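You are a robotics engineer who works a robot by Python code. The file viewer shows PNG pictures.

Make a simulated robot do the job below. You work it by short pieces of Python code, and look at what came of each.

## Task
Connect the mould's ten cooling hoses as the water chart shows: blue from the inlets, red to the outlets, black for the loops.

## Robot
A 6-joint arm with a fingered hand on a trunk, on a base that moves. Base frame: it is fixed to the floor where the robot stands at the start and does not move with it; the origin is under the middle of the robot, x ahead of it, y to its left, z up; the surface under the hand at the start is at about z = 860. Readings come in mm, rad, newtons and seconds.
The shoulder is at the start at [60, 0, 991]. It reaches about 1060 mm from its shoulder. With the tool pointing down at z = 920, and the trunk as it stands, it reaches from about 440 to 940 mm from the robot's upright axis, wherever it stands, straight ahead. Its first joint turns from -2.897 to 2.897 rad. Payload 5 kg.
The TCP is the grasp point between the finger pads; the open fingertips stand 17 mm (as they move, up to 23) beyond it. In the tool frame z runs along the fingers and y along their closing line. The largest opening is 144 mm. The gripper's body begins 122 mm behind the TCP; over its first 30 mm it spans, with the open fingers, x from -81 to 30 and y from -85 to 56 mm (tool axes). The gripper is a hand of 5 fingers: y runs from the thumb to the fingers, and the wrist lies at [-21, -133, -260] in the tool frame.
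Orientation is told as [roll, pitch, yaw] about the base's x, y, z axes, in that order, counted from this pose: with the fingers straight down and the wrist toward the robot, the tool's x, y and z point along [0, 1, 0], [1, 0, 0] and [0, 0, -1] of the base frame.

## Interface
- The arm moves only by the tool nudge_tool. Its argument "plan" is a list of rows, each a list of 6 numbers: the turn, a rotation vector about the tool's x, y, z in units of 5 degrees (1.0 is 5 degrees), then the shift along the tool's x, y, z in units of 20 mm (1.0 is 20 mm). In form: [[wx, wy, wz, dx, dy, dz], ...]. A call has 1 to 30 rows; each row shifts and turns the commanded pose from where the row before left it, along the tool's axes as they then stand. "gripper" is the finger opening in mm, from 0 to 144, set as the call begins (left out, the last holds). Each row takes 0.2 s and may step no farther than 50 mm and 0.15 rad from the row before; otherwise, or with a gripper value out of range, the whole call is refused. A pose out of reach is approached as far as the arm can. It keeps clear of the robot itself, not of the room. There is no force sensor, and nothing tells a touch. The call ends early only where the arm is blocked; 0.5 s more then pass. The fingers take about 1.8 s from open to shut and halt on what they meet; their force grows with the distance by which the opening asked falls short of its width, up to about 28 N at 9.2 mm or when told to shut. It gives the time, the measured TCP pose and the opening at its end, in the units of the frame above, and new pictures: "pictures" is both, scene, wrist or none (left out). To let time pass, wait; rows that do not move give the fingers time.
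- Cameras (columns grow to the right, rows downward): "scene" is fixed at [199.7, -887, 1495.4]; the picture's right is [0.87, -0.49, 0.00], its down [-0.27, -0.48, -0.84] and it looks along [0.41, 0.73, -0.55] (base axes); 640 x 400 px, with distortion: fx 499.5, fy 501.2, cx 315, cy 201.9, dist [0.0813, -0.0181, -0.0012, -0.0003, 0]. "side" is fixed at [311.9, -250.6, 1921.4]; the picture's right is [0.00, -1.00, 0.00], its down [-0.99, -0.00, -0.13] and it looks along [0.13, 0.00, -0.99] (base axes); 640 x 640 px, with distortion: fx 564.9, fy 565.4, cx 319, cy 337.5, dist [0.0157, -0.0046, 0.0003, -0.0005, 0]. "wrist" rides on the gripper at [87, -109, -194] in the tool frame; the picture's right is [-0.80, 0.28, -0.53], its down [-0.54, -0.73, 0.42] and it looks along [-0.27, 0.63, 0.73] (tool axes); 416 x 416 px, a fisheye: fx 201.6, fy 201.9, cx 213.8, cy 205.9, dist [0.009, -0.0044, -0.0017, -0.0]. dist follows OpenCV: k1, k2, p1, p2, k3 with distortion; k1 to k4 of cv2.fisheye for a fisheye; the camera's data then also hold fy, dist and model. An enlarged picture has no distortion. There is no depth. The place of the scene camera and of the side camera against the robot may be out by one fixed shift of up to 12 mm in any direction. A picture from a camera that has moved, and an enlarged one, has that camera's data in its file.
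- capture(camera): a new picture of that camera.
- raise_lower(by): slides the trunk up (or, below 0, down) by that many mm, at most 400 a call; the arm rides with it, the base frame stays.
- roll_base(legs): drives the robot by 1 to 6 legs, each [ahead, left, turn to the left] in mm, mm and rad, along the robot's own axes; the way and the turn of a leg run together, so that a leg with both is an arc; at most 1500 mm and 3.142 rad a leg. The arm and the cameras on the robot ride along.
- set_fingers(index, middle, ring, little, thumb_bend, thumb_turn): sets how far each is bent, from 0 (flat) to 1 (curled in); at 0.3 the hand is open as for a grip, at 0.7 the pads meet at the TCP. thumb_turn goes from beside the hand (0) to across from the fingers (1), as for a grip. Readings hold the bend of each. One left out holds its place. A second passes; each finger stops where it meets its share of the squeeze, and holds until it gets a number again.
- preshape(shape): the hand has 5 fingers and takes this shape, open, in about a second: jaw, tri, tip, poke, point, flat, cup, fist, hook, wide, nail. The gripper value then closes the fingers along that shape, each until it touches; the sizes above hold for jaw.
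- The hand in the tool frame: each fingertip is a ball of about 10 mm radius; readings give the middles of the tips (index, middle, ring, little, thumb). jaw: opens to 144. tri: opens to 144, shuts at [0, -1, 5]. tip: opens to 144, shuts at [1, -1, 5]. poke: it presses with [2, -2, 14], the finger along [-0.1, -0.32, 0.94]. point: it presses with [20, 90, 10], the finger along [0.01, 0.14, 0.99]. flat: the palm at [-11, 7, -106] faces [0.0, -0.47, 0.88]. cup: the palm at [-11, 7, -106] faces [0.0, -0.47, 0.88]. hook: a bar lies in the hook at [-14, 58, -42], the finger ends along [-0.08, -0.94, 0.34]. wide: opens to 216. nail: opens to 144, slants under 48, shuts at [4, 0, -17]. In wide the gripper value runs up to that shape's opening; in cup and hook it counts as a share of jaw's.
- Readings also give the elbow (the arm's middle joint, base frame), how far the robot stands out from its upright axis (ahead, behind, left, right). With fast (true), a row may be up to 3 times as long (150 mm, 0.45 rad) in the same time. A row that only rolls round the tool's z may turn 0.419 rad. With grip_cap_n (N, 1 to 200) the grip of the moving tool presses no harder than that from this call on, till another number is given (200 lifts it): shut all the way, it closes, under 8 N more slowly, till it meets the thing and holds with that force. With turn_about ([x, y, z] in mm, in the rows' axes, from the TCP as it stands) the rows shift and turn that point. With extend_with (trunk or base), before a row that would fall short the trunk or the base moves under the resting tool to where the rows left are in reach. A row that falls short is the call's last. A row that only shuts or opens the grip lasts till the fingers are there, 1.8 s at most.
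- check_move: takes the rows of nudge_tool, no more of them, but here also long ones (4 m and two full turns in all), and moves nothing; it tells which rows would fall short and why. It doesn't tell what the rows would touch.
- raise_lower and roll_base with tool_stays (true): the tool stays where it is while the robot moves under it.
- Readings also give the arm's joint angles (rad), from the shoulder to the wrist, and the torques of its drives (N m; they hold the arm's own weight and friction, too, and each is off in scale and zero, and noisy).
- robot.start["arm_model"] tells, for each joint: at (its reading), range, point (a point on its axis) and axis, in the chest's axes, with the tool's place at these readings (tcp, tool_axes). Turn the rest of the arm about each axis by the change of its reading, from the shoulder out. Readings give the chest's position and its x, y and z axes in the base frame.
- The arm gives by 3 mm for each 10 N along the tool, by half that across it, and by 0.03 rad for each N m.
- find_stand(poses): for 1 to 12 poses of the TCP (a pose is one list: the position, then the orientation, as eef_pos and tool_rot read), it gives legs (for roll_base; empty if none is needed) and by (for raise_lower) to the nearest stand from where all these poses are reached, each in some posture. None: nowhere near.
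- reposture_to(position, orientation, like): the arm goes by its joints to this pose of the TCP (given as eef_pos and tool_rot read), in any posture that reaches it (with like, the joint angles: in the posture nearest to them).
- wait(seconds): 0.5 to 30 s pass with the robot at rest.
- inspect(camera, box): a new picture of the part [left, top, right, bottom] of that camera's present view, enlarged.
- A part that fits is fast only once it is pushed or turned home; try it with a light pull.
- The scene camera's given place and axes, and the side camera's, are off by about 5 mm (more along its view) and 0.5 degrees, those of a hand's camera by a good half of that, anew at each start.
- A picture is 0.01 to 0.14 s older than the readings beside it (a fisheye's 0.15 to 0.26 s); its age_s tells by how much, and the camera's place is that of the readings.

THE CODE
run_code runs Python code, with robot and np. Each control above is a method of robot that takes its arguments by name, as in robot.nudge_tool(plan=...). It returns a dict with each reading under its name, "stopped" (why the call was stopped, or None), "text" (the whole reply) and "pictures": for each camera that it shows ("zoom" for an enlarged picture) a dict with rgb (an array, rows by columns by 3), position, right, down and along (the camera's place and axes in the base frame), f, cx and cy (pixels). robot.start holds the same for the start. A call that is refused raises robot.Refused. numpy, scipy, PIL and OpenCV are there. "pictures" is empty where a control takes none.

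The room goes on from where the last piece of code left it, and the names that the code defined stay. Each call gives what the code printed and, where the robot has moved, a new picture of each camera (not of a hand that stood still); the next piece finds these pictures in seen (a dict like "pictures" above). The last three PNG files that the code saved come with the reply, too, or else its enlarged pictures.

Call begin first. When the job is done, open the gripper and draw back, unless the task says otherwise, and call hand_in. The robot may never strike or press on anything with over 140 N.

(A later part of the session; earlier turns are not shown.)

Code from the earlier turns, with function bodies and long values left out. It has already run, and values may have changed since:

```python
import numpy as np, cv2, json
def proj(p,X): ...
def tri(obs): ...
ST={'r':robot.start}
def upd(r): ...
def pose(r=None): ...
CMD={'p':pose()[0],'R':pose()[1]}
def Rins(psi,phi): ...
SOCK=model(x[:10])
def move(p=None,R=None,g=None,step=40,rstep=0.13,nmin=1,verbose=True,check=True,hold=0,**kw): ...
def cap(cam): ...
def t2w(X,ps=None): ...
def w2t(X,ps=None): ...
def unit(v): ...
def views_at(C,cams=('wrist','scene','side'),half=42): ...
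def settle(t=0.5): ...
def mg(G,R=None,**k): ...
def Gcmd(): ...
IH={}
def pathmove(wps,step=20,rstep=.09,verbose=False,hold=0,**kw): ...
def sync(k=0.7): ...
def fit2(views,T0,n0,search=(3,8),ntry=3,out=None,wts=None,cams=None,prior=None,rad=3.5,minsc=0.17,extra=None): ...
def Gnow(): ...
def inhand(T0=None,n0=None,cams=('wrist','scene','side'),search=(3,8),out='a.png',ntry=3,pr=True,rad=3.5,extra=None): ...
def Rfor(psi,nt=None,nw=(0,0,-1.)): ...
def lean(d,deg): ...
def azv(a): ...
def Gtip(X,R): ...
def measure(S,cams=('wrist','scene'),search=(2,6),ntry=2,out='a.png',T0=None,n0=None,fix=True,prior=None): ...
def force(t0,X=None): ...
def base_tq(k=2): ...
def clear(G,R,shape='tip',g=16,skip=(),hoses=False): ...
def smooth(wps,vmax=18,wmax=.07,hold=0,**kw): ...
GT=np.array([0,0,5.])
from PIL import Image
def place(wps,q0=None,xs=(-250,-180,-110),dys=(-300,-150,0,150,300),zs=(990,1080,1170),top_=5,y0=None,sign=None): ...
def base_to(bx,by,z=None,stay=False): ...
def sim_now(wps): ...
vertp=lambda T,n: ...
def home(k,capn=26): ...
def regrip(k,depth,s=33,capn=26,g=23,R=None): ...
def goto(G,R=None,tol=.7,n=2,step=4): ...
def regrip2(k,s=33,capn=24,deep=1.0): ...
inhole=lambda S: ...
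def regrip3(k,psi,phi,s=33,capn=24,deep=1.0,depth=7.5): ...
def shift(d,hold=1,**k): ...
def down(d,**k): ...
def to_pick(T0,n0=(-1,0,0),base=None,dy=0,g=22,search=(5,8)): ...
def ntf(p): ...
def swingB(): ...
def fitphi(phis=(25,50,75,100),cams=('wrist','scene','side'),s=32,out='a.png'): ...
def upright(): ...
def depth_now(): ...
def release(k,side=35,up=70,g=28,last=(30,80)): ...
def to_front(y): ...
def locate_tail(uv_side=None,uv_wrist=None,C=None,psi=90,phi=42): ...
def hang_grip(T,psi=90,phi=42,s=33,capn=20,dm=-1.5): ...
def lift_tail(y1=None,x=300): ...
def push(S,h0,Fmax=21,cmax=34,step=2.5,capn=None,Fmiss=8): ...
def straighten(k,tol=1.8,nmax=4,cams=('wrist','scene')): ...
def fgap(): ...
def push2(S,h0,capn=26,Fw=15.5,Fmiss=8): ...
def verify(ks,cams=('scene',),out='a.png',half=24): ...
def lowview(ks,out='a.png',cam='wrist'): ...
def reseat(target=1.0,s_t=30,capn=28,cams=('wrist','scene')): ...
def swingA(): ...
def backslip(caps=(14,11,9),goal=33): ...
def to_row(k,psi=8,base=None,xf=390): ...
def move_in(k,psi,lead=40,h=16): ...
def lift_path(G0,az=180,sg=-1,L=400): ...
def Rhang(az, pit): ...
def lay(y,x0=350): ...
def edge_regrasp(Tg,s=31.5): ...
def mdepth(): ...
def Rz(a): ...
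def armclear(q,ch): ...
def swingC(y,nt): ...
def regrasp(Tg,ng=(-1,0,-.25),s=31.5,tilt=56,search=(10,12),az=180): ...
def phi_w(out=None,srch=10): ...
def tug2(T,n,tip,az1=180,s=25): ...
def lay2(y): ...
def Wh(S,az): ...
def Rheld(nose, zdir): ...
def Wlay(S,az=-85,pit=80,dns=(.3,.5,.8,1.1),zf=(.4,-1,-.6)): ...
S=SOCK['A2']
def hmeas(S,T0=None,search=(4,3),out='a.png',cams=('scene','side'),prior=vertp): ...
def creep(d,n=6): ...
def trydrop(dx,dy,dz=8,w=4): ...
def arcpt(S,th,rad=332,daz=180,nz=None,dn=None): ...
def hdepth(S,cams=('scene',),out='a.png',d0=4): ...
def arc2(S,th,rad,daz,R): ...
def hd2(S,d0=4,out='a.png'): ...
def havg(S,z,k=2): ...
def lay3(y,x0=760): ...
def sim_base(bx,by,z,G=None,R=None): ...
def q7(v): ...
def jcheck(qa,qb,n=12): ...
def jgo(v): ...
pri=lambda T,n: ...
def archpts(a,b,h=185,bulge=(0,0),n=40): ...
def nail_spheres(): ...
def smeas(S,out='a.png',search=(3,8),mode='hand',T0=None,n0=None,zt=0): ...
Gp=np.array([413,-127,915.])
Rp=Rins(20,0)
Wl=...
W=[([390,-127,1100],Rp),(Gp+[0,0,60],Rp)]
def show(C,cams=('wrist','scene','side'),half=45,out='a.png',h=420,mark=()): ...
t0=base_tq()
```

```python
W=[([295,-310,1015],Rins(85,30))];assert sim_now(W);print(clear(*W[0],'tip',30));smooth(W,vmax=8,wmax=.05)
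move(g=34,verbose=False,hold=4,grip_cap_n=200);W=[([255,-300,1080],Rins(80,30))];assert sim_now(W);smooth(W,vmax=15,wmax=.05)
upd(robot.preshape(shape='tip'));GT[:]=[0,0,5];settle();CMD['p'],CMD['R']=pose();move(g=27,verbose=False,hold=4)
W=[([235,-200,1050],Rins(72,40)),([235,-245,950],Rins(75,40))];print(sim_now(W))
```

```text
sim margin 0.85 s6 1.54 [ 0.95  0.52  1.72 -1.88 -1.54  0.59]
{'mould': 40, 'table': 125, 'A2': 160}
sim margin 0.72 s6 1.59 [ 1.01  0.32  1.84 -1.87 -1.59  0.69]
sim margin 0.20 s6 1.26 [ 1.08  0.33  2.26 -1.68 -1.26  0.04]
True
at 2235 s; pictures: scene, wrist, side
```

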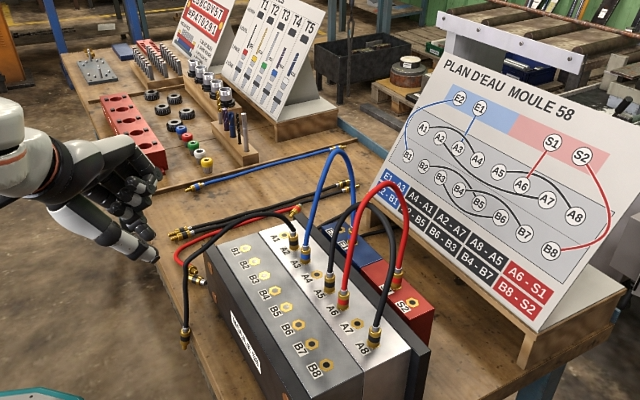

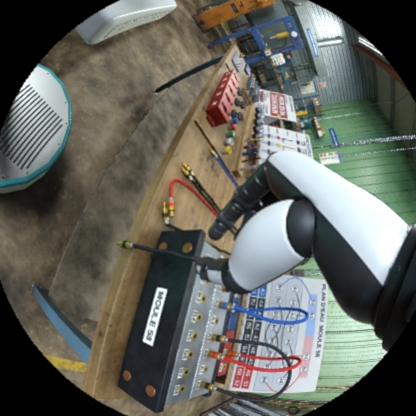

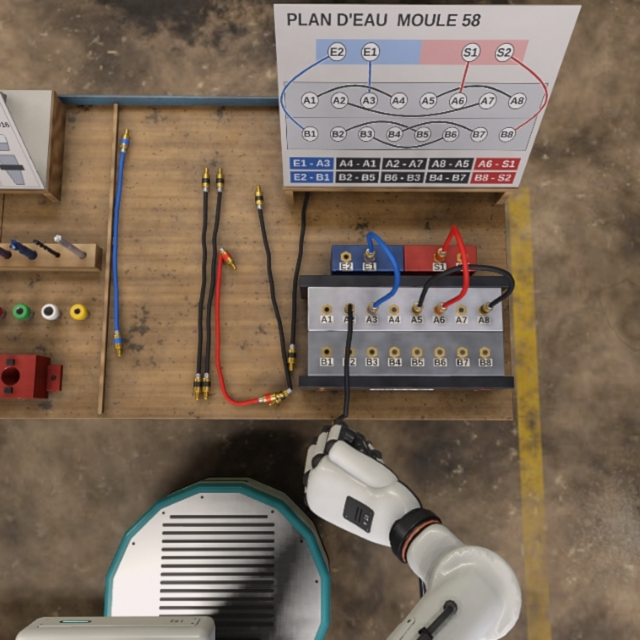

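```python
base_to(-245,100,1175,True)
pc=cap('scene');pw=cap('wrist')
Image.fromarray(cv2.resize(pw['rgb'],None,fx=2,fy=2,interpolation=cv2.INTER_CUBIC)).save('a.png')
C,e=tri([(pc,(185,336)),(seen['wrist'] if False else pw,(125,244))]);print(C,e)
```

```text
base [-241.4, 98.4, 0.001] None [1.028, 0.562, 0.0, 1.487, -1.833, -1.714, 0.81]
chest [-241.0, 97.9, 1175.7] G [ 267.65 -305.4  1058.66] q [ 1.03  0.56  1.49 -1.83 -1.71  0.81]
[ 293.74 -288.78  845.64] [0.3, 0.3]
at 2238 s; pictures: scene, wrist, side, a.png
```

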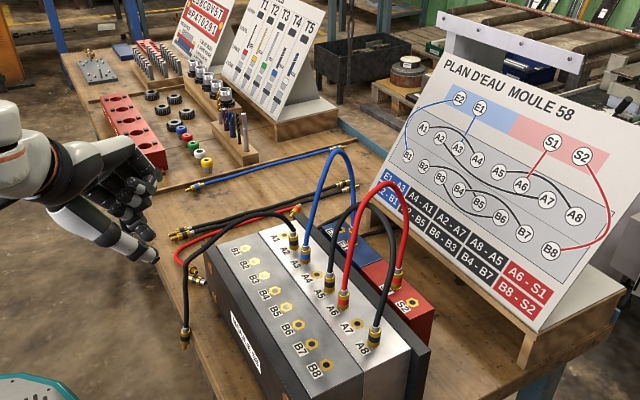

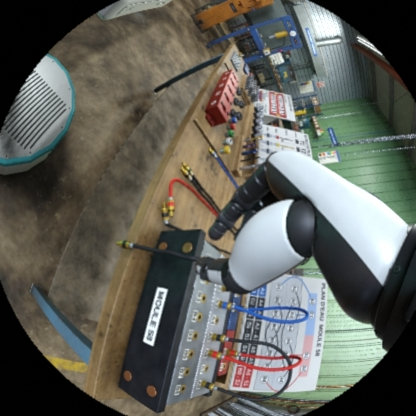

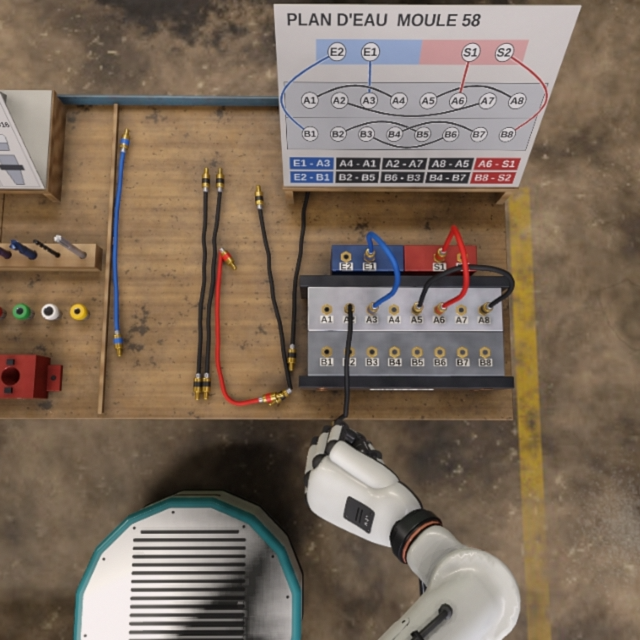

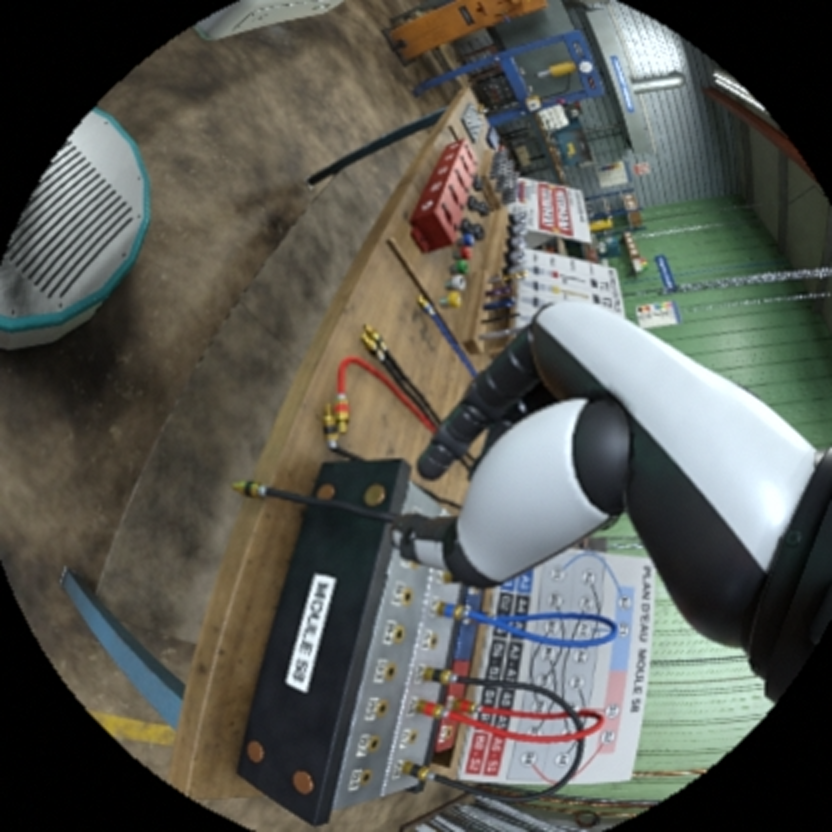

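```python
T,n=locate_tail(C=C,psi=90,phi=48)
V=views_at(T-24*n,('wrist','scene'),half=42);T,n,sc=fit2(V,T,n,search=(2,3),ntry=2,prior=vertp,wts=[1,1],out='b.png');print(T,n,sc)
for ph in (42,50,58):
    R=Rins(90,ph);print(ph,clear(T+[0,0,46]+R[:,1]*.8,R,'tip',24))
```

```text
sim margin 0.54 s6 1.21 [ 1.06  0.96  1.52 -1.69 -1.53  0.04]
wrist only [ 287.58 -290.99  822.61] [-0.15 -0.   -0.99] ([0.51, 0.48], [1.4, 1.4])
with side [ 288.46 -292.77  822.52] [-0.15 -0.01 -0.99] ([0.51, 0.47, 0.17], [1.8, 1.9, 3.6])
[ 289.07 -289.49  819.5 ] [-0.17  0.   -0.98] ([0.51, 0.52], [0.2, 0.2])
42 {'table': 3, 'mould': 56, 'A2': 186}
50 {'table': 3, 'mould': 56, 'A2': 198}
58 {'table': 3, 'mould': 56, 'A2': 207}
at 2243 s; pictures: scene, wrist, side, a.png, b.png
```

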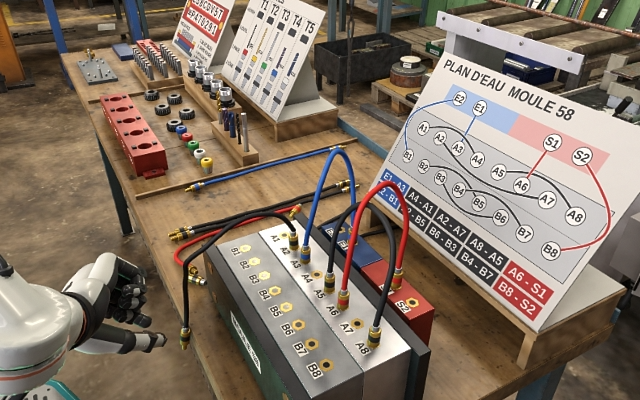

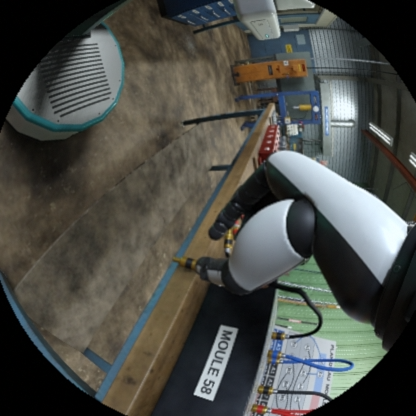

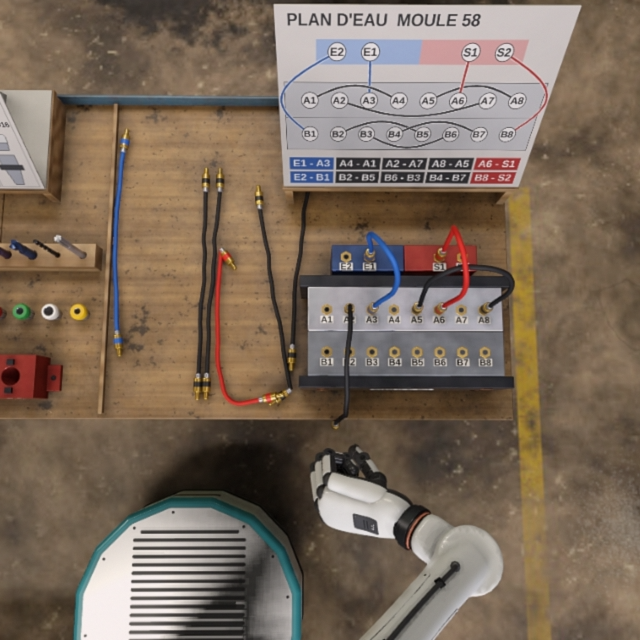

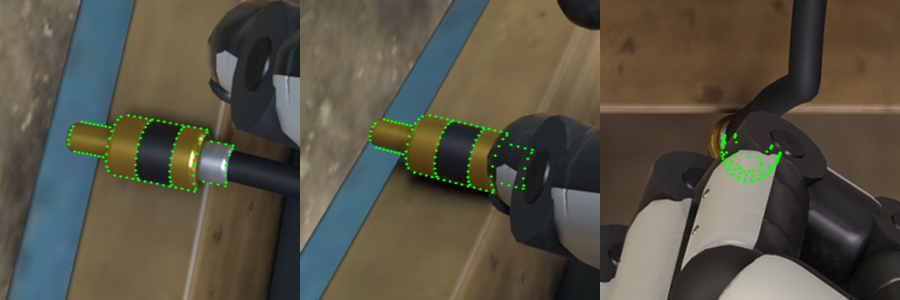

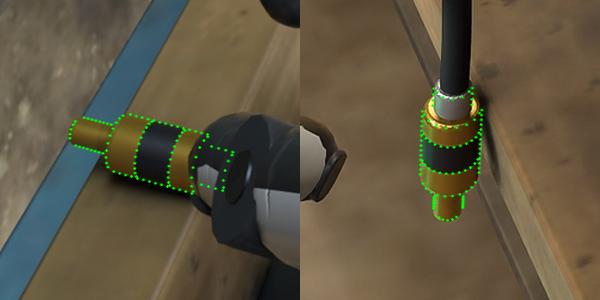

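```python
T=np.array([288.6,-290.0,821.]);n=unit([-.16,0,-.99]);R=Rins(90,44);m=np.array([-1,0,0.]);G=T-47*n+R[:,1]*.8
pathmove([(G+m*35+[0,0,14],R)],step=20,gripper=24,hold=1,grip_cap_n=200);sync(.6);mg(G+m*14+[0,0,4],R,verbose=False,step=10,hold=1);t0=base_tq()
goto(G+m*5+[0,0,2],R,tol=.9,n=1,step=4);print(np.round(force(t0,Gnow()),1))
e=goto(G,R,tol=.8,n=1,step=2.5);print('err',e,np.round(force(t0,Gnow()),1));settle()
T,n=inhand(T,n,search=(2,4),ntry=2,cams=('wrist','scene'));print(mdepth())
```

```text
[-0.1  0.1  0.5]
err [ 3.14 -0.07 -0.49] [-6.2 -1.2  3.3]
tip [ 288.55 -290.87  822.06] n [-0.18 -0.01 -0.98] ([0.59, 0.19], [0.4, 1.1]) | tool T [36.02 -2.77 34.63] n [ 0.81 -0.01  0.58] phi 54.5 s 46.1 off [-1.91 -1.21  2.65] w 24.7
(np.float64(-3.5864761500467095), array([ 0.58,  0.  , -0.81]), np.float64(46.039246907739255))
at 2248 s; pictures: scene, wrist, side, a.png
```

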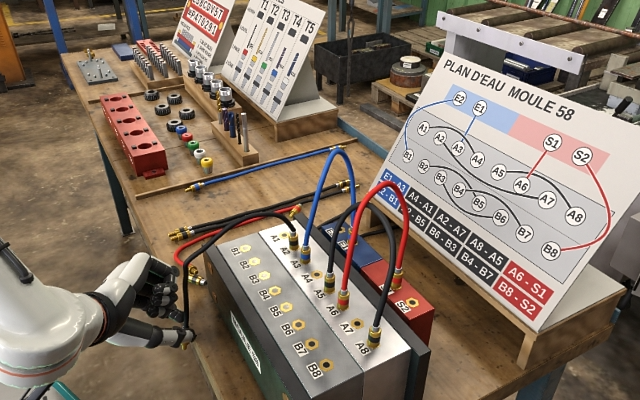

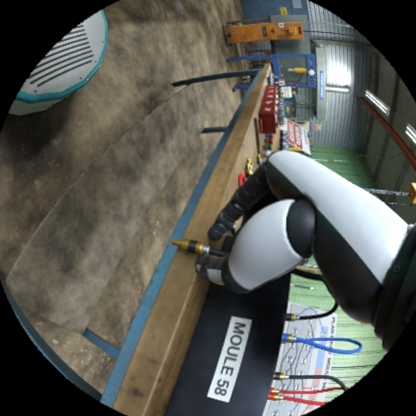

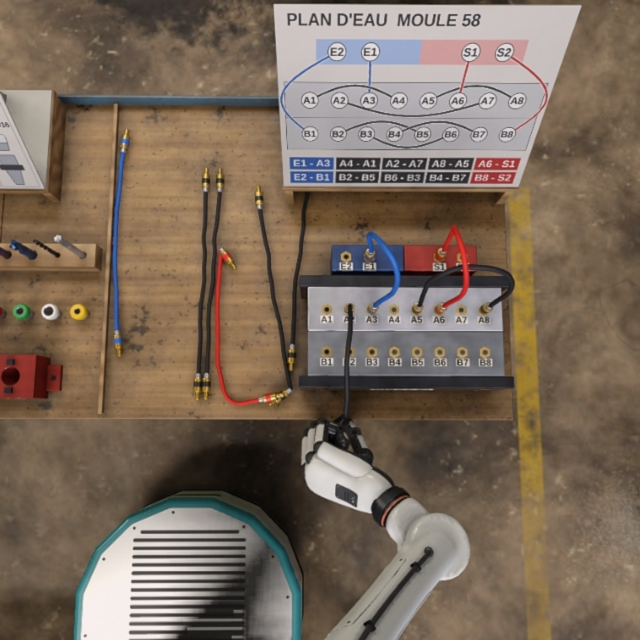

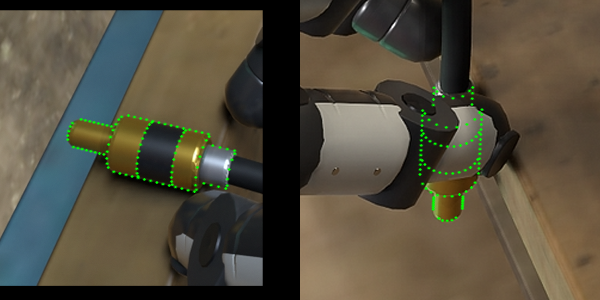

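```python
mg(Gcmd()+[-22,0,6],verbose=False,step=6,hold=1);settle();CMD['p'],CMD['R']=pose()
T=np.array([288.6,-290.4,821.7]);n=unit([-.17,0,-.985]);R=Rins(90,70);G=T-48*n+R[:,1]*.8
W=[(G+[-20,0,5],R),(G,R)];print(G,sim_now(W))
S7=SOCK['A7']
Wi=[(G,R),([275,-290,930],R),([290,-380,1060],Rins(86,76)),([400,-500,1050],Rins(82,79)),(S7+[0,0,60],Rins(82,79)),(S7+[0,0,30],Rins(82,79))]
res=place(Wi,xs=(-255,-180),dys=(100,200,300,400,500),zs=(1100,1175),top_=5)
```

```text
sim margin 0.97 s6 1.59 [ 1.15  1.06  1.54 -1.38 -1.75 -0.29]
[ 296.76 -289.6   869.  ] True
  0.56 base(-180,10,1175) m0.56 s6 1.72 [ 1.19  0.92  1.91 -1.43 -1.67 -0.55] [ 1.06  1.15  1.04 -1.14 -1.79  0.05]
  0.51 base(-180,10,1100) m0.51 s6 1.80 [ 1.19  0.73  2.   -1.42 -1.72 -0.42] [ 1.06  1.02  1.09 -1.14 -1.81  0.15]
  0.45 base(-255,10,1100) m0.45 s6 1.72 [ 1.05  0.78  1.89 -1.33 -1.67 -0.37] [ 0.97  1.18  0.8  -1.15 -1.72  0.25]
  0.39 base(-255,10,1175) m0.39 s6 1.68 [ 1.05  0.96  1.8  -1.32 -1.64 -0.48] [ 0.97  1.31  0.74 -1.15 -1.71  0.17]
  0.39 base(-255,-89,1175) m0.39 s6 1.58 [ 0.93  0.87  2.07 -1.2  -1.55 -0.69] [ 0.89  1.04  1.27 -1.09 -1.6  -0.14]
at 2250 s; pictures: scene, wrist, side
```

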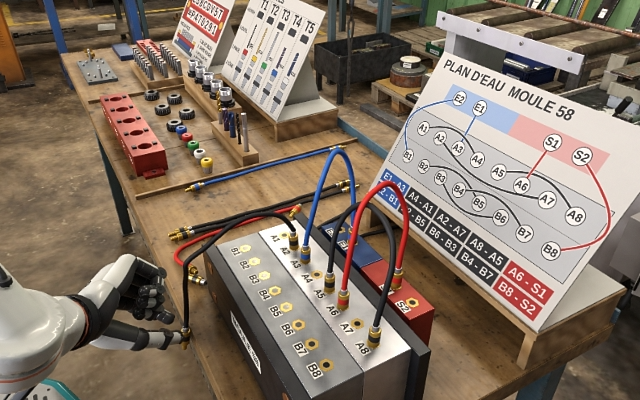

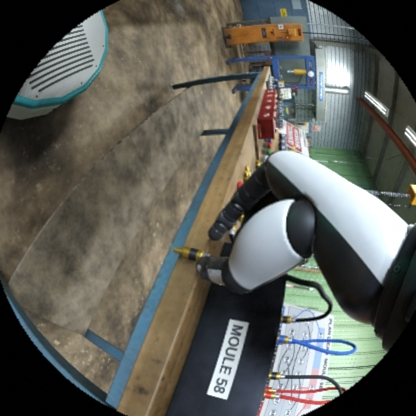

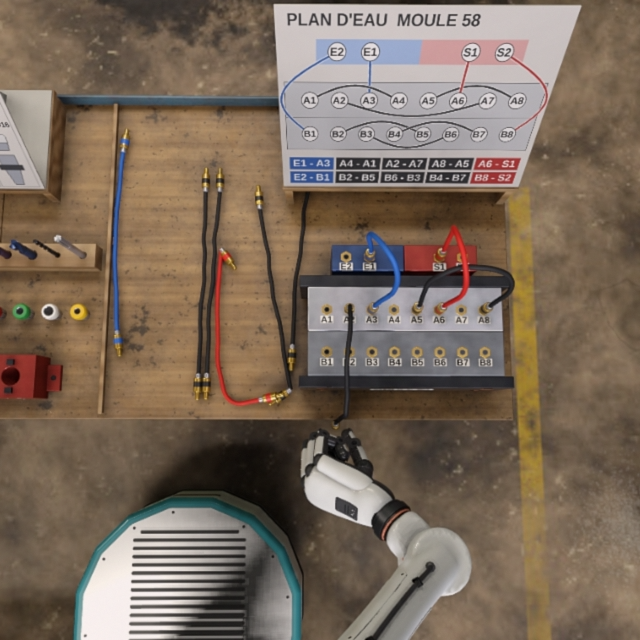

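```python
smooth([(G+[-24,0,5],R)],vmax=10,wmax=.06);settle();sync(.6);t0=base_tq()
goto(G+m*6+[0,0,2],R,tol=.9,n=1,step=5);print(np.round(force(t0,Gnow()),1))
e=goto(G,R,tol=.8,n=1,step=2.5);print('err',e,np.round(force(t0,Gnow()),1));settle()
T,n=inhand(T,n,search=(2,4),ntry=2,cams=('wrist','scene'));print(mdepth())
```

```text
[ 0.4  0.2 -0.6]
err [-0.14  0.28  0.06] [-0.   0.3 -0.2]
tip [ 288.49 -291.22  820.2 ] n [-0.23 -0.04 -0.97] ([0.5, 0.2], [0.1, 0.3]) | tool T [48.46 -2.34 13.95] n [ 0.99 -0.04  0.11] phi 83.6 s 49.3 off [-0.34  0.69  3.29] w 24.6
(np.float64(-3.5444215722656405), array([ 0.11,  0.  , -0.99]), np.float64(48.559182115912066))
at 2258 s; pictures: scene, wrist, side, a.png
```

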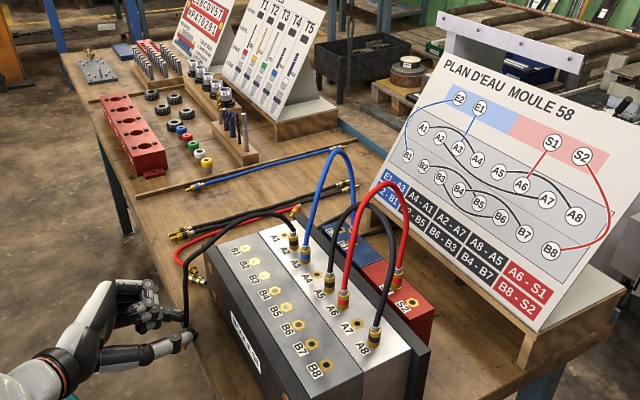

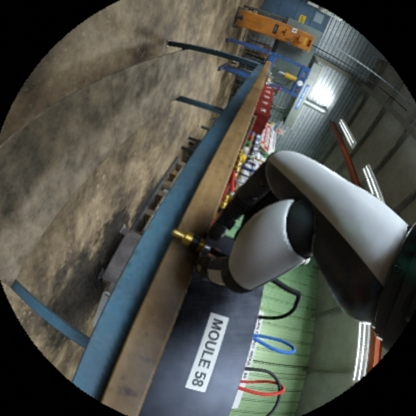

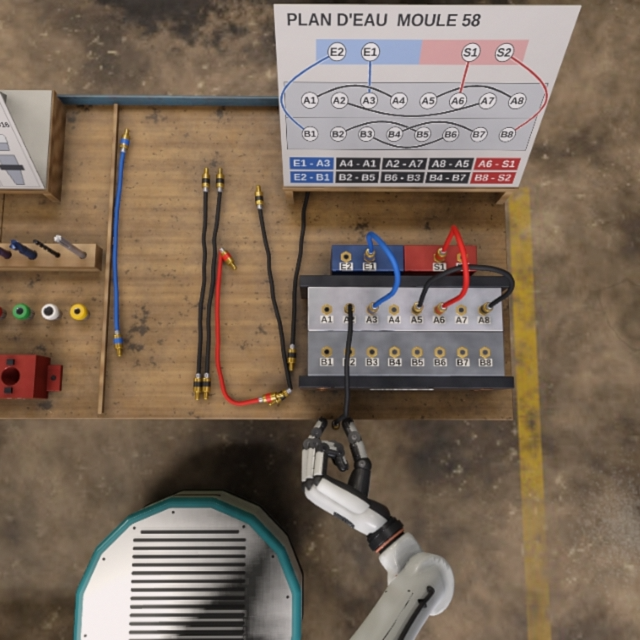

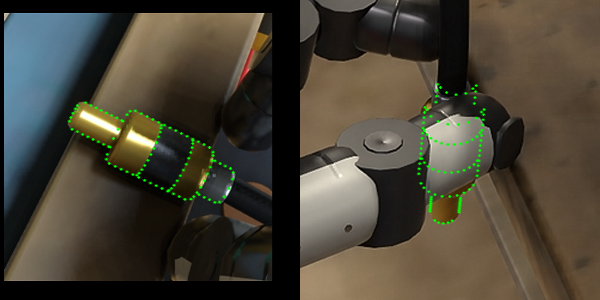

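```python
f=ST['r']['fingertips'];V=show(Gnow(),cams=('side',),half=35,h=700,mark=[t2w(f[0]),t2w(f[4]),T-46*n]);print(f[0],f[4],t2w(f[0]),t2w(f[4]),T-46*n)
```

```text
[0.0, 21.8, 6.4] [-0.4, -24.3, 3.9] [ 298.   -266.84  868.19] [ 295.61 -312.92  869.69] [ 299.23 -289.34  864.89]
at 2258 s; pictures: a.png
```

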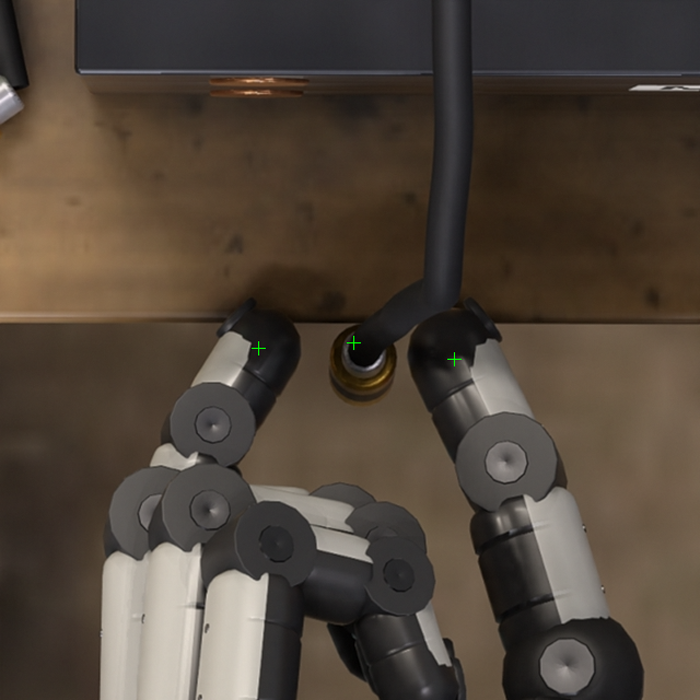

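```python
creep([0.5,-0.8,-1.8],n=3);settle();print(np.round(force(t0,Gnow()),1),Gnow())
IH['T']=w2t(np.array([288.6,-290.6,821.2]));IH['n']=unit([-.17,0,-.985])@pose()[1]
move(g=0,verbose=False,hold=2,grip_cap_n=6);print(fgap());move(g=0,verbose=False,hold=2,grip_cap_n=18);print(fgap())
G=Gcmd();W=[(G+[-20,0,10],None),([272,-290,940],None)];smooth(W,vmax=12,wmax=.05);settle();print(fgap())
T,n=inhand(search=(3,8),ntry=3,cams=('wrist','scene','side'));print(mdepth())
```

```text
[-0.2  1.5  2.3] [ 297.04 -291.02  868.37]
27.85910982066728
25.994999519138293
26.868010719068877
tip [ 260.49 -292.75  890.24] n [-0.28 -0.06 -0.96] ([0.47, 0.29, 0.11], [0.0, 0.1, 0.0]) | tool T [50.6  -1.06 11.75] n [ 1.   -0.06  0.07] phi 86.0 s 50.2 off [-0.04  2.32  2.36] w 0.0
(np.float64(-3.2531932625329634), array([ 0.07,  0.  , -1.  ]), np.float64(50.35291459745021))
at 2265 s; pictures: scene, wrist, side, a.png
```

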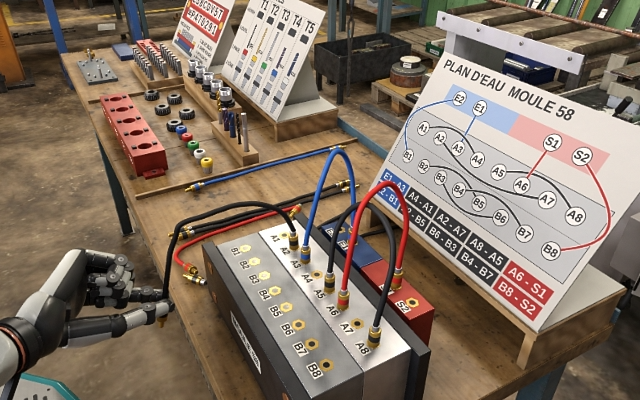

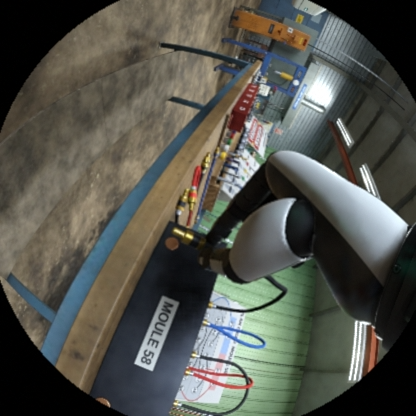

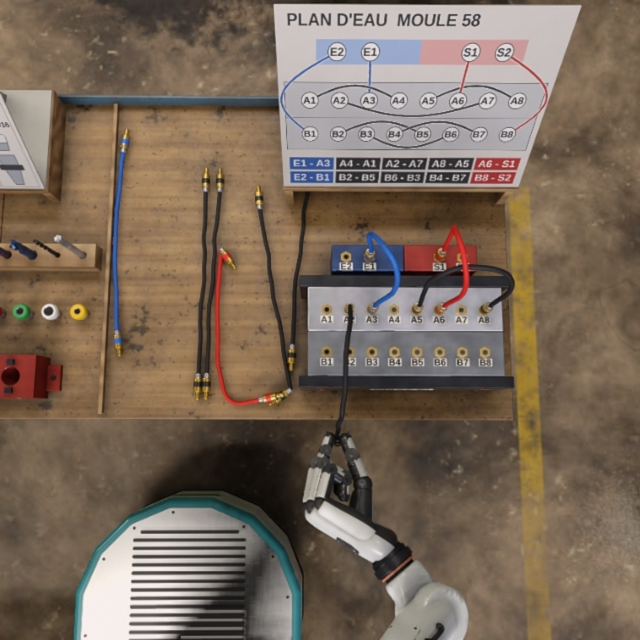

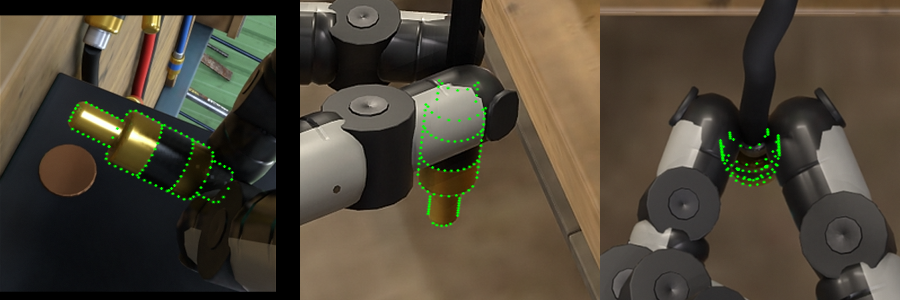

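```python
S=SOCK['A7'];assert sim_base(-180,10,1175);base_to(-180,10,None,True)
Rf=Rfor(82);Gf=Gtip(S+[0,0,12],Rf)
W=[([272,-300,1050],Rfor(88,None,lean(azv(0),10))),([320,-420,1065],Rfor(84,None,lean(azv(0),5))),([400,Gf[1],1050],Rf),(Gf+[-45,0,4],Rf),(Gf,Rf),(Gf+[0,0,-27],Rf)]
print([clear(*w,'tip',8) for w in W]);assert sim_now(W);smooth(W[:4],vmax=12,wmax=.04);settle();sync();print(fgap())
T,n=inhand(search=(3,10),ntry=3,cams=('wrist','scene','side'))
```

```text
base sim margin 0.54 s6 1.73 [ 1.24  0.72  2.02 -1.46 -1.73 -0.45]
base [-178.4, 11.1, 0.001] None [1.241, 0.723, 0.0, 2.021, -1.461, -1.731, -0.452]
chest [-179.3, 12.1, 1175.5] G [ 273.32 -290.3   938.58] q [ 1.24  0.72  2.02 -1.46 -1.73 -0.45]
[{'mould': 103, 'table': 181, 'A2': 205}, {'mould': 90, 'A5': 161, 'A6': 165}, {'mould': 65, 'A6': 84, 'A8': 86}, {'A6': 45, 'A8': 45, 'mould': 49}, {'A6': 21, 'A8': 21, 'mould': 38}, {'A6': 6, 'A8': 8, 'mould': 11}]
sim margin 0.49 s6 1.83 [ 1.08  1.22  1.02 -0.98 -1.91  0.04]
24.307200579252232
tip [ 440.93 -498.06  991.41] n [-0.17  0.02 -0.98] ([0.42, 0.2, 0.06], [0.0, 0.0, 0.0]) | tool T [46.83  0.44  6.72] n [ 0.99 -0.06 -0.11] phi 96.2 s 44.2 off [0.93 4.63 5.92] w 0.0
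at 2277 s; pictures: scene, wrist, side, a.png
```

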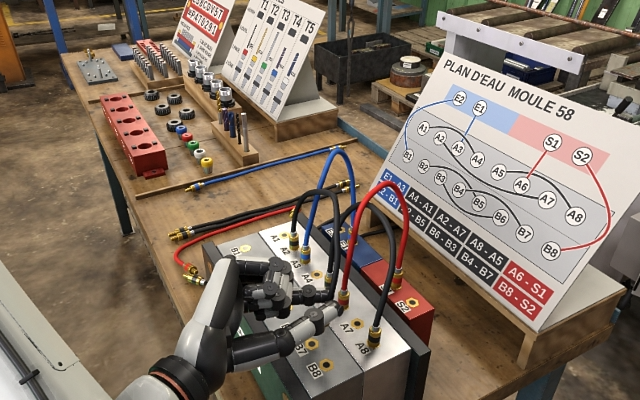

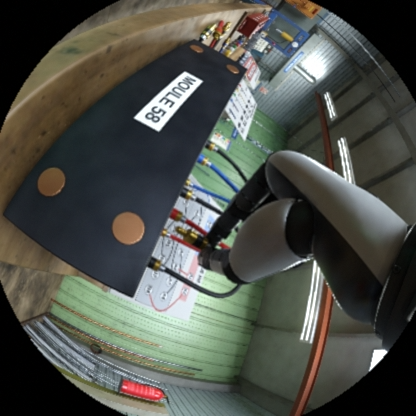

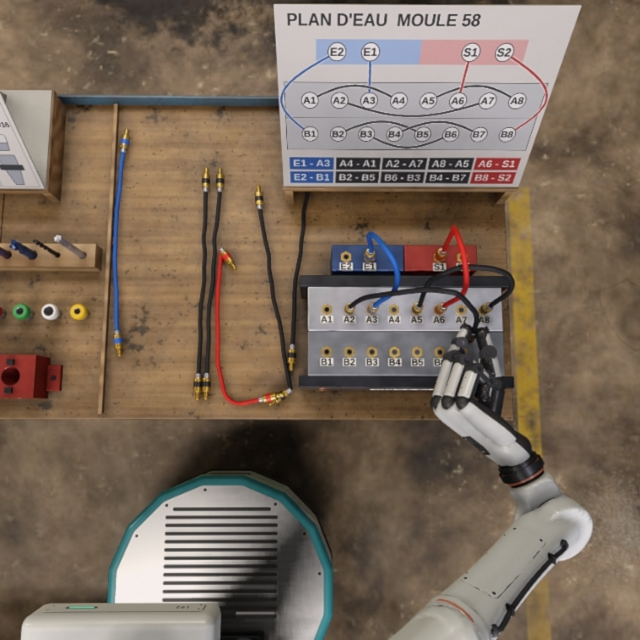

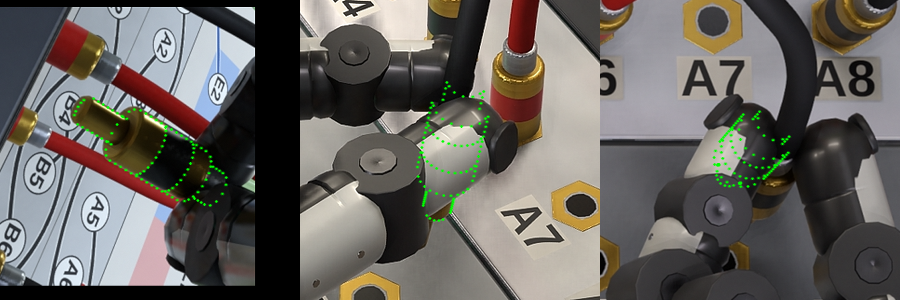

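```python
V=show(Gnow()+[-5,0,-15],half=50,h=520);print(ST['r']['fingertips'],Gnow())
show(Gnow()+[20,80,50],cams=('scene','side'),half=130,h=600,out='b.png');
```

```text
[[2.3, 10.6, 6.7], [-12.4, -3.0, -84.5], [-36.4, -6.1, -93.0], [-52.4, -7.0, -101.3], [1.7, -13.6, 4.5]] [ 442.19 -502.65 1036.05]
at 2277 s; pictures: a.png, b.png
```

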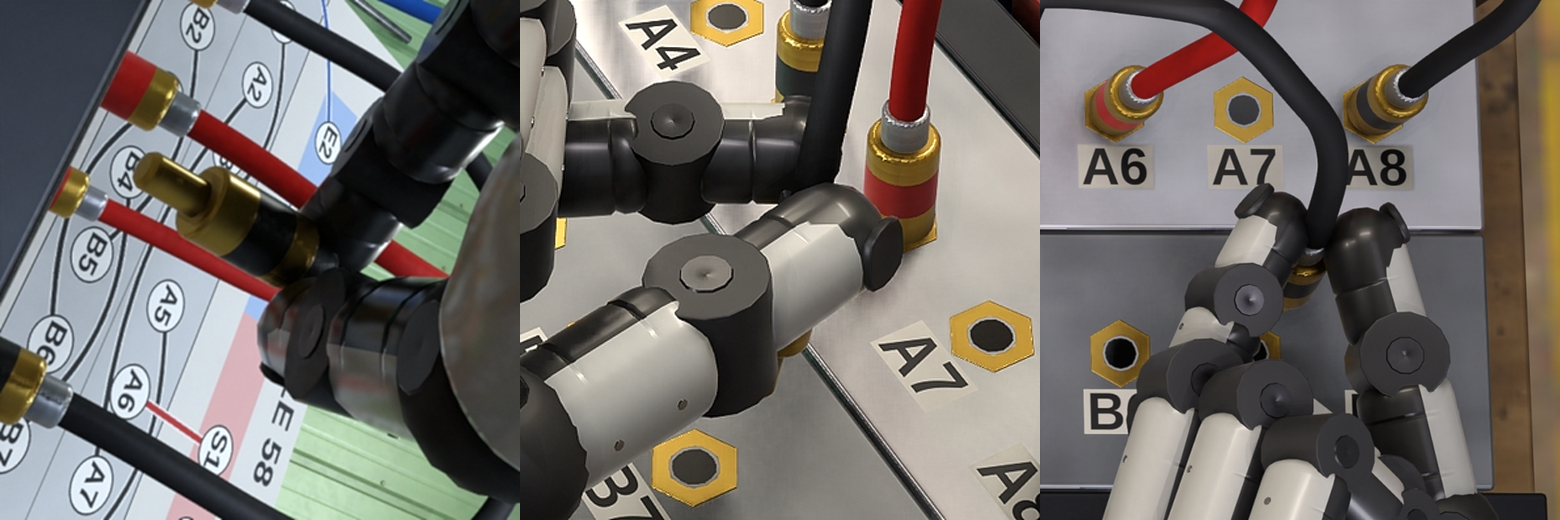

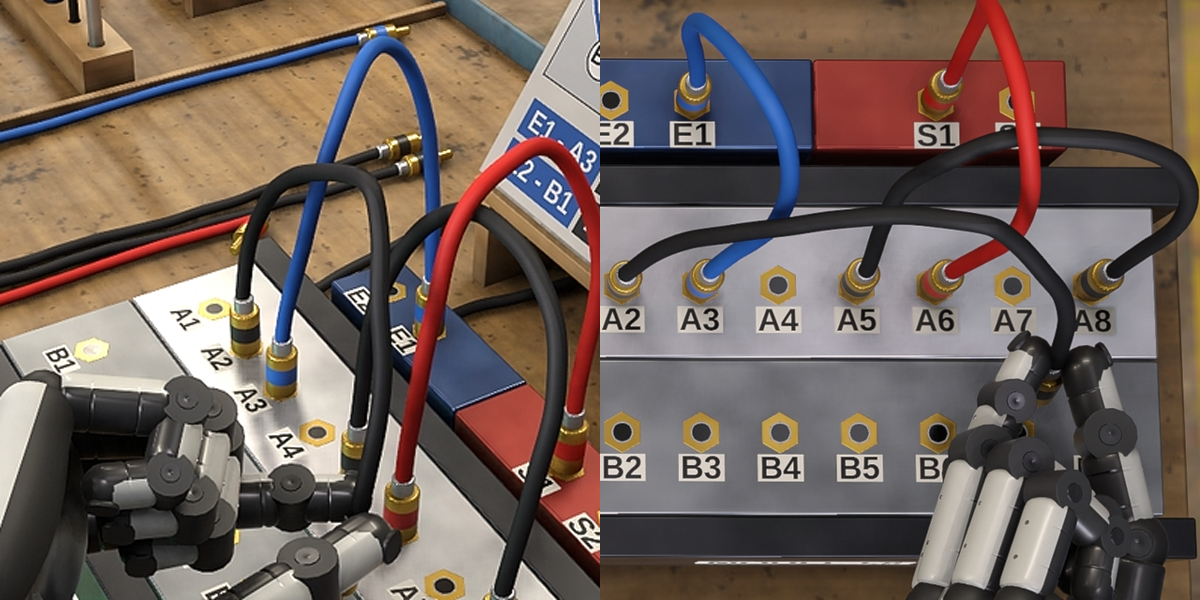

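```python
n0=unit([-.5,.05,-.86]);T,n=inhand(Gnow()+53*n0+[-1,0,0],n0,search=(3,8),ntry=4,cams=('wrist','scene','side'));print(mdepth(),T-48*n)
```

```text
tip [ 418.52 -506.27  988.07] n [-0.48 -0.12 -0.87] ([0.39, 0.11, 0.1], [0.0, 0.0, 0.0]) | tool T [ 50.97 -11.12 -14.01] n [ 0.88 -0.24 -0.4 ] phi 114.5 s 53.5 off [1.67 2.97 1.93] w 0.0
(np.float64(-3.574968665842694), array([-0.41,  0.  , -0.91]), np.float64(53.71873354255707)) [ 441.78 -500.54 1029.67]
at 2277 s; pictures: a.png
```

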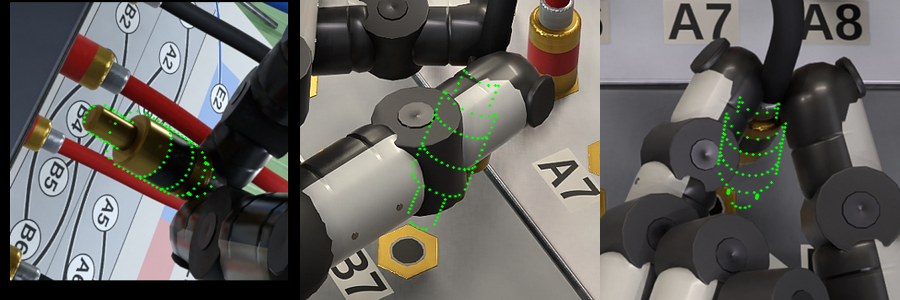

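```python
def uvc(V,i,u,v,h):
    p=V[i];H,W_=p['rgb'].shape[:2];m_=min(H,W_);return (p,np.array([(u-i*h)*m_/h+(W_-m_)//2,v*m_/h+(H-m_)//2]))
print(tri([uvc(V,0,150,167,520),uvc(V,1,793,346,520)]))
print(tri([uvc(V,0,332,270,520),uvc(V,2,1313,243,520)]))
print(tri([uvc(V,0,300,251,520),uvc(V,2,1307,262,520)]))
```

```text
(array([ 441.73, -497.96,  991.95]), [0.8, 0.8])
(array([ 441.04, -500.52, 1036.86]), [0.6, 0.6])
(array([ 437.07, -501.38, 1027.39]), [0.6, 0.6])
at 2277 s; pictures: none, as the robot has not moved
```

```python
W=[(Gcmd()+[-10,0,8],Rins(66,68))];assert sim_now(W);print(clear(*W[0],'tip',8));smooth(W,vmax=8,wmax=.04);settle(1);print(fgap())
n0=unit([.05,0,-1]);T,n=inhand(Gnow()+50*n0,n0,search=(4,12),ntry=4,cams=('wrist','scene'));print(mdepth(),T-48*n,Gnow())
V=show(Gnow()+[0,0,-15],half=50,h=520,out='b.png')
```

```text
sim margin 0.99 s6 1.43 [ 1.09  0.75  1.54 -1.26 -1.43 -0.02]
{'A6': 54, 'A8': 62, 'mould': 65}
23.438003327928765
tip [ 407.72 -501.95 1002.33] n [-0.52  0.02 -0.85] ([0.52, 0.36], [0.3, 0.8]) | tool T [48.56 -9.45  3.02] n [ 0.97 -0.2  -0.13] phi 97.6 s 47.3 off [1.22 4.   2.92] w 0.0
(np.float64(-4.402709485260849), array([-0.13,  0.  , -0.99]), np.float64(47.79986665773492)) [ 432.85 -502.73 1043.22] [ 428.78 -505.48 1044.8 ]
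at 2281 s; pictures: scene, wrist, side, a.png, b.png
```

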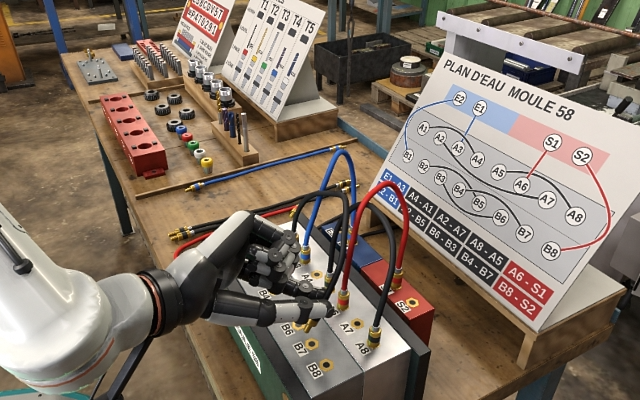

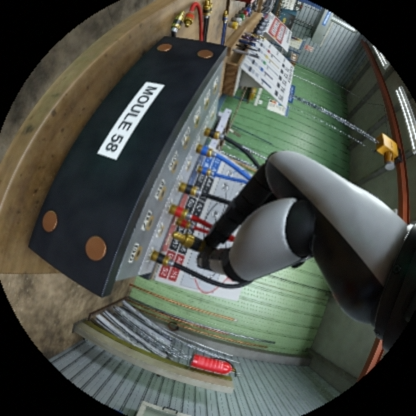

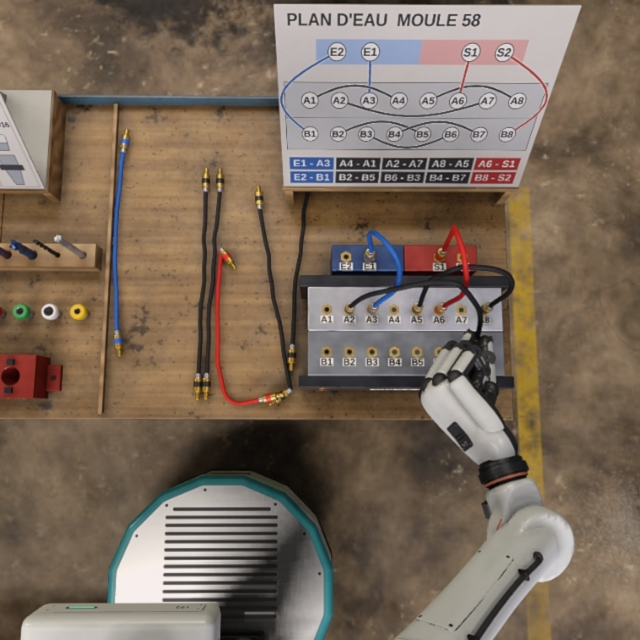

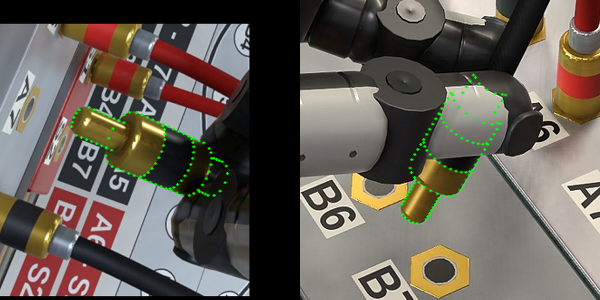

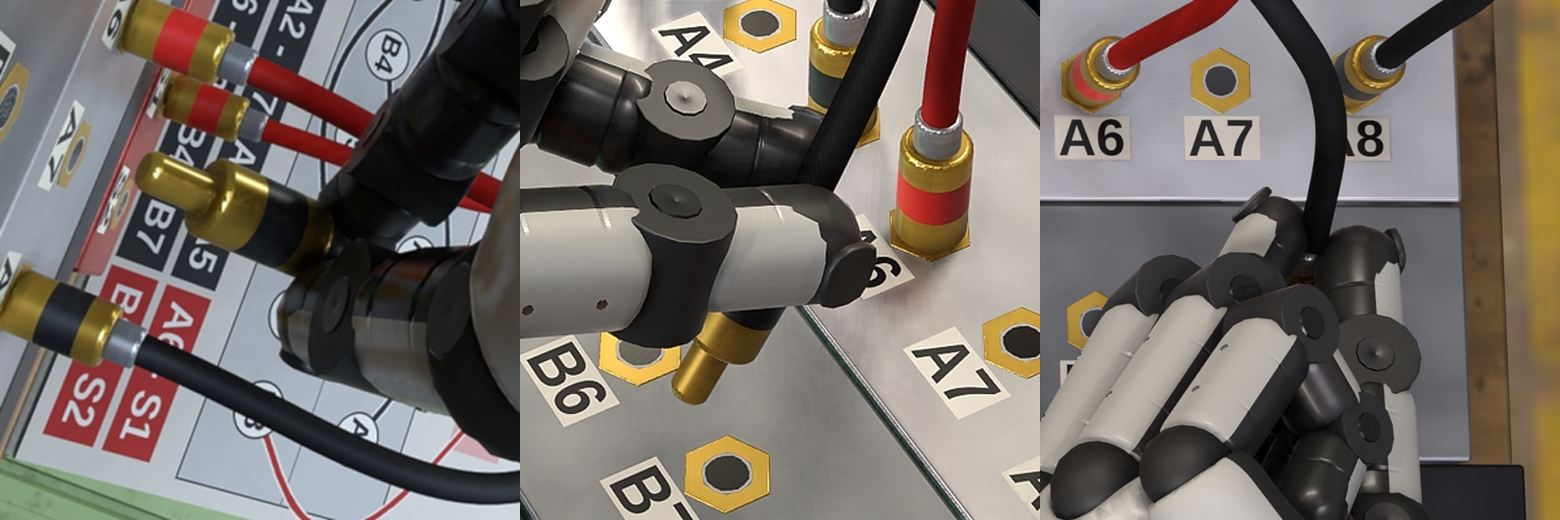

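```python
SB=SOCK['B7'];R=Rfor(68,None,lean(azv(-22),10));Gf=Gtip(SB+[0,0,6],R)
W=[(Gf+[0,0,12],R),(Gf,R)];print([clear(*w,'tip',8) for w in W],clear(Gf+[0,0,-9],R,'tip',8));assert sim_now(W);smooth(W,vmax=6,wmax=.04);settle(1);sync()
T,n=measure(SB,search=(4,8),ntry=3,fix=False);print(fgap())
```

```text
[{'mould': 49, 'A6': 60, 'A8': 65}, {'mould': 37, 'A6': 55, 'A8': 62}] {'mould': 28, 'A6': 53, 'A8': 60}
sim margin 0.98 s6 1.60 [ 1.14  0.96  1.57 -0.76 -1.82 -0.22]
tip-socket [-0.61 -1.82  5.27] n [-0.17  0.01 -0.98] tilt 10.0 ([0.37, 0.26], [0.2, 0.2]) | tool T [50.17 -9.94  3.83] n [ 0.96 -0.25 -0.12] w 0.0
22.915933321599628
at 2286 s; pictures: scene, wrist, side, a.png
```

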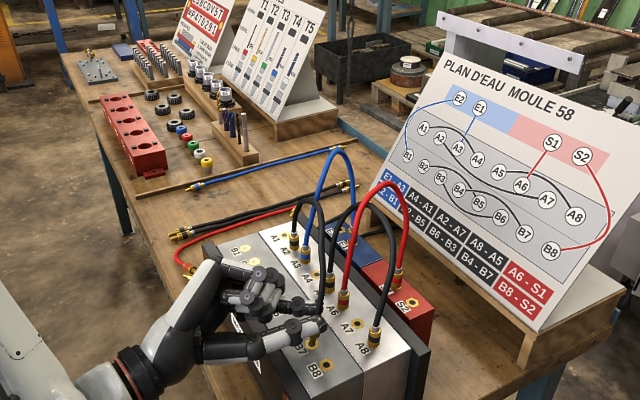

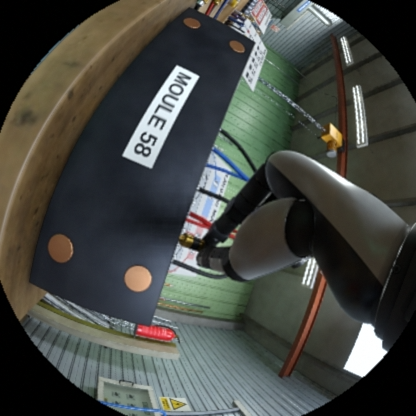

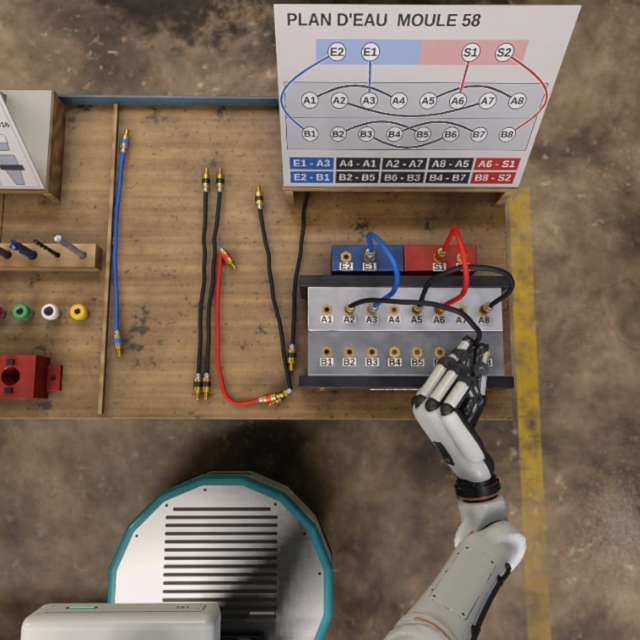

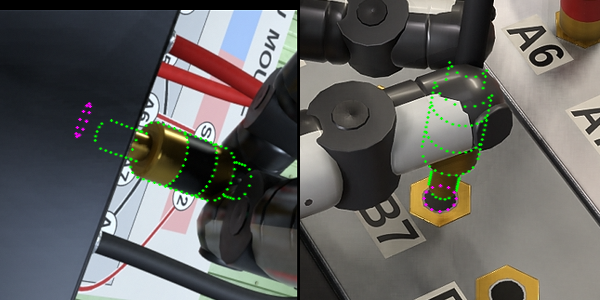

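```python
creep([0.6,1.6,-3],n=4);settle();T,n=measure(SB,search=(2,4),fix=False,out='b.png');t0=base_tq()
creep([-(T-SB)[0],-(T-SB)[1],-(T-SB)[2]-3],n=4);settle();print(np.round(force(t0),1),fgap());V=show(SB+[0,0,15],cams=('scene',),half=30,h=600,mark=[SB])
```

```text
tip-socket [0.41 0.88 2.37] n [-0.16  0.03 -0.99] tilt 9.4 ([0.34, 0.27], [0.2, 0.2]) | tool T [49.46 -8.92  3.4 ] n [ 0.97 -0.23 -0.11] w 0.0
[-0.5 -0.3 -0.2] 23.95454027945433
at 2290 s; pictures: scene, wrist, side, b.png, a.png
```

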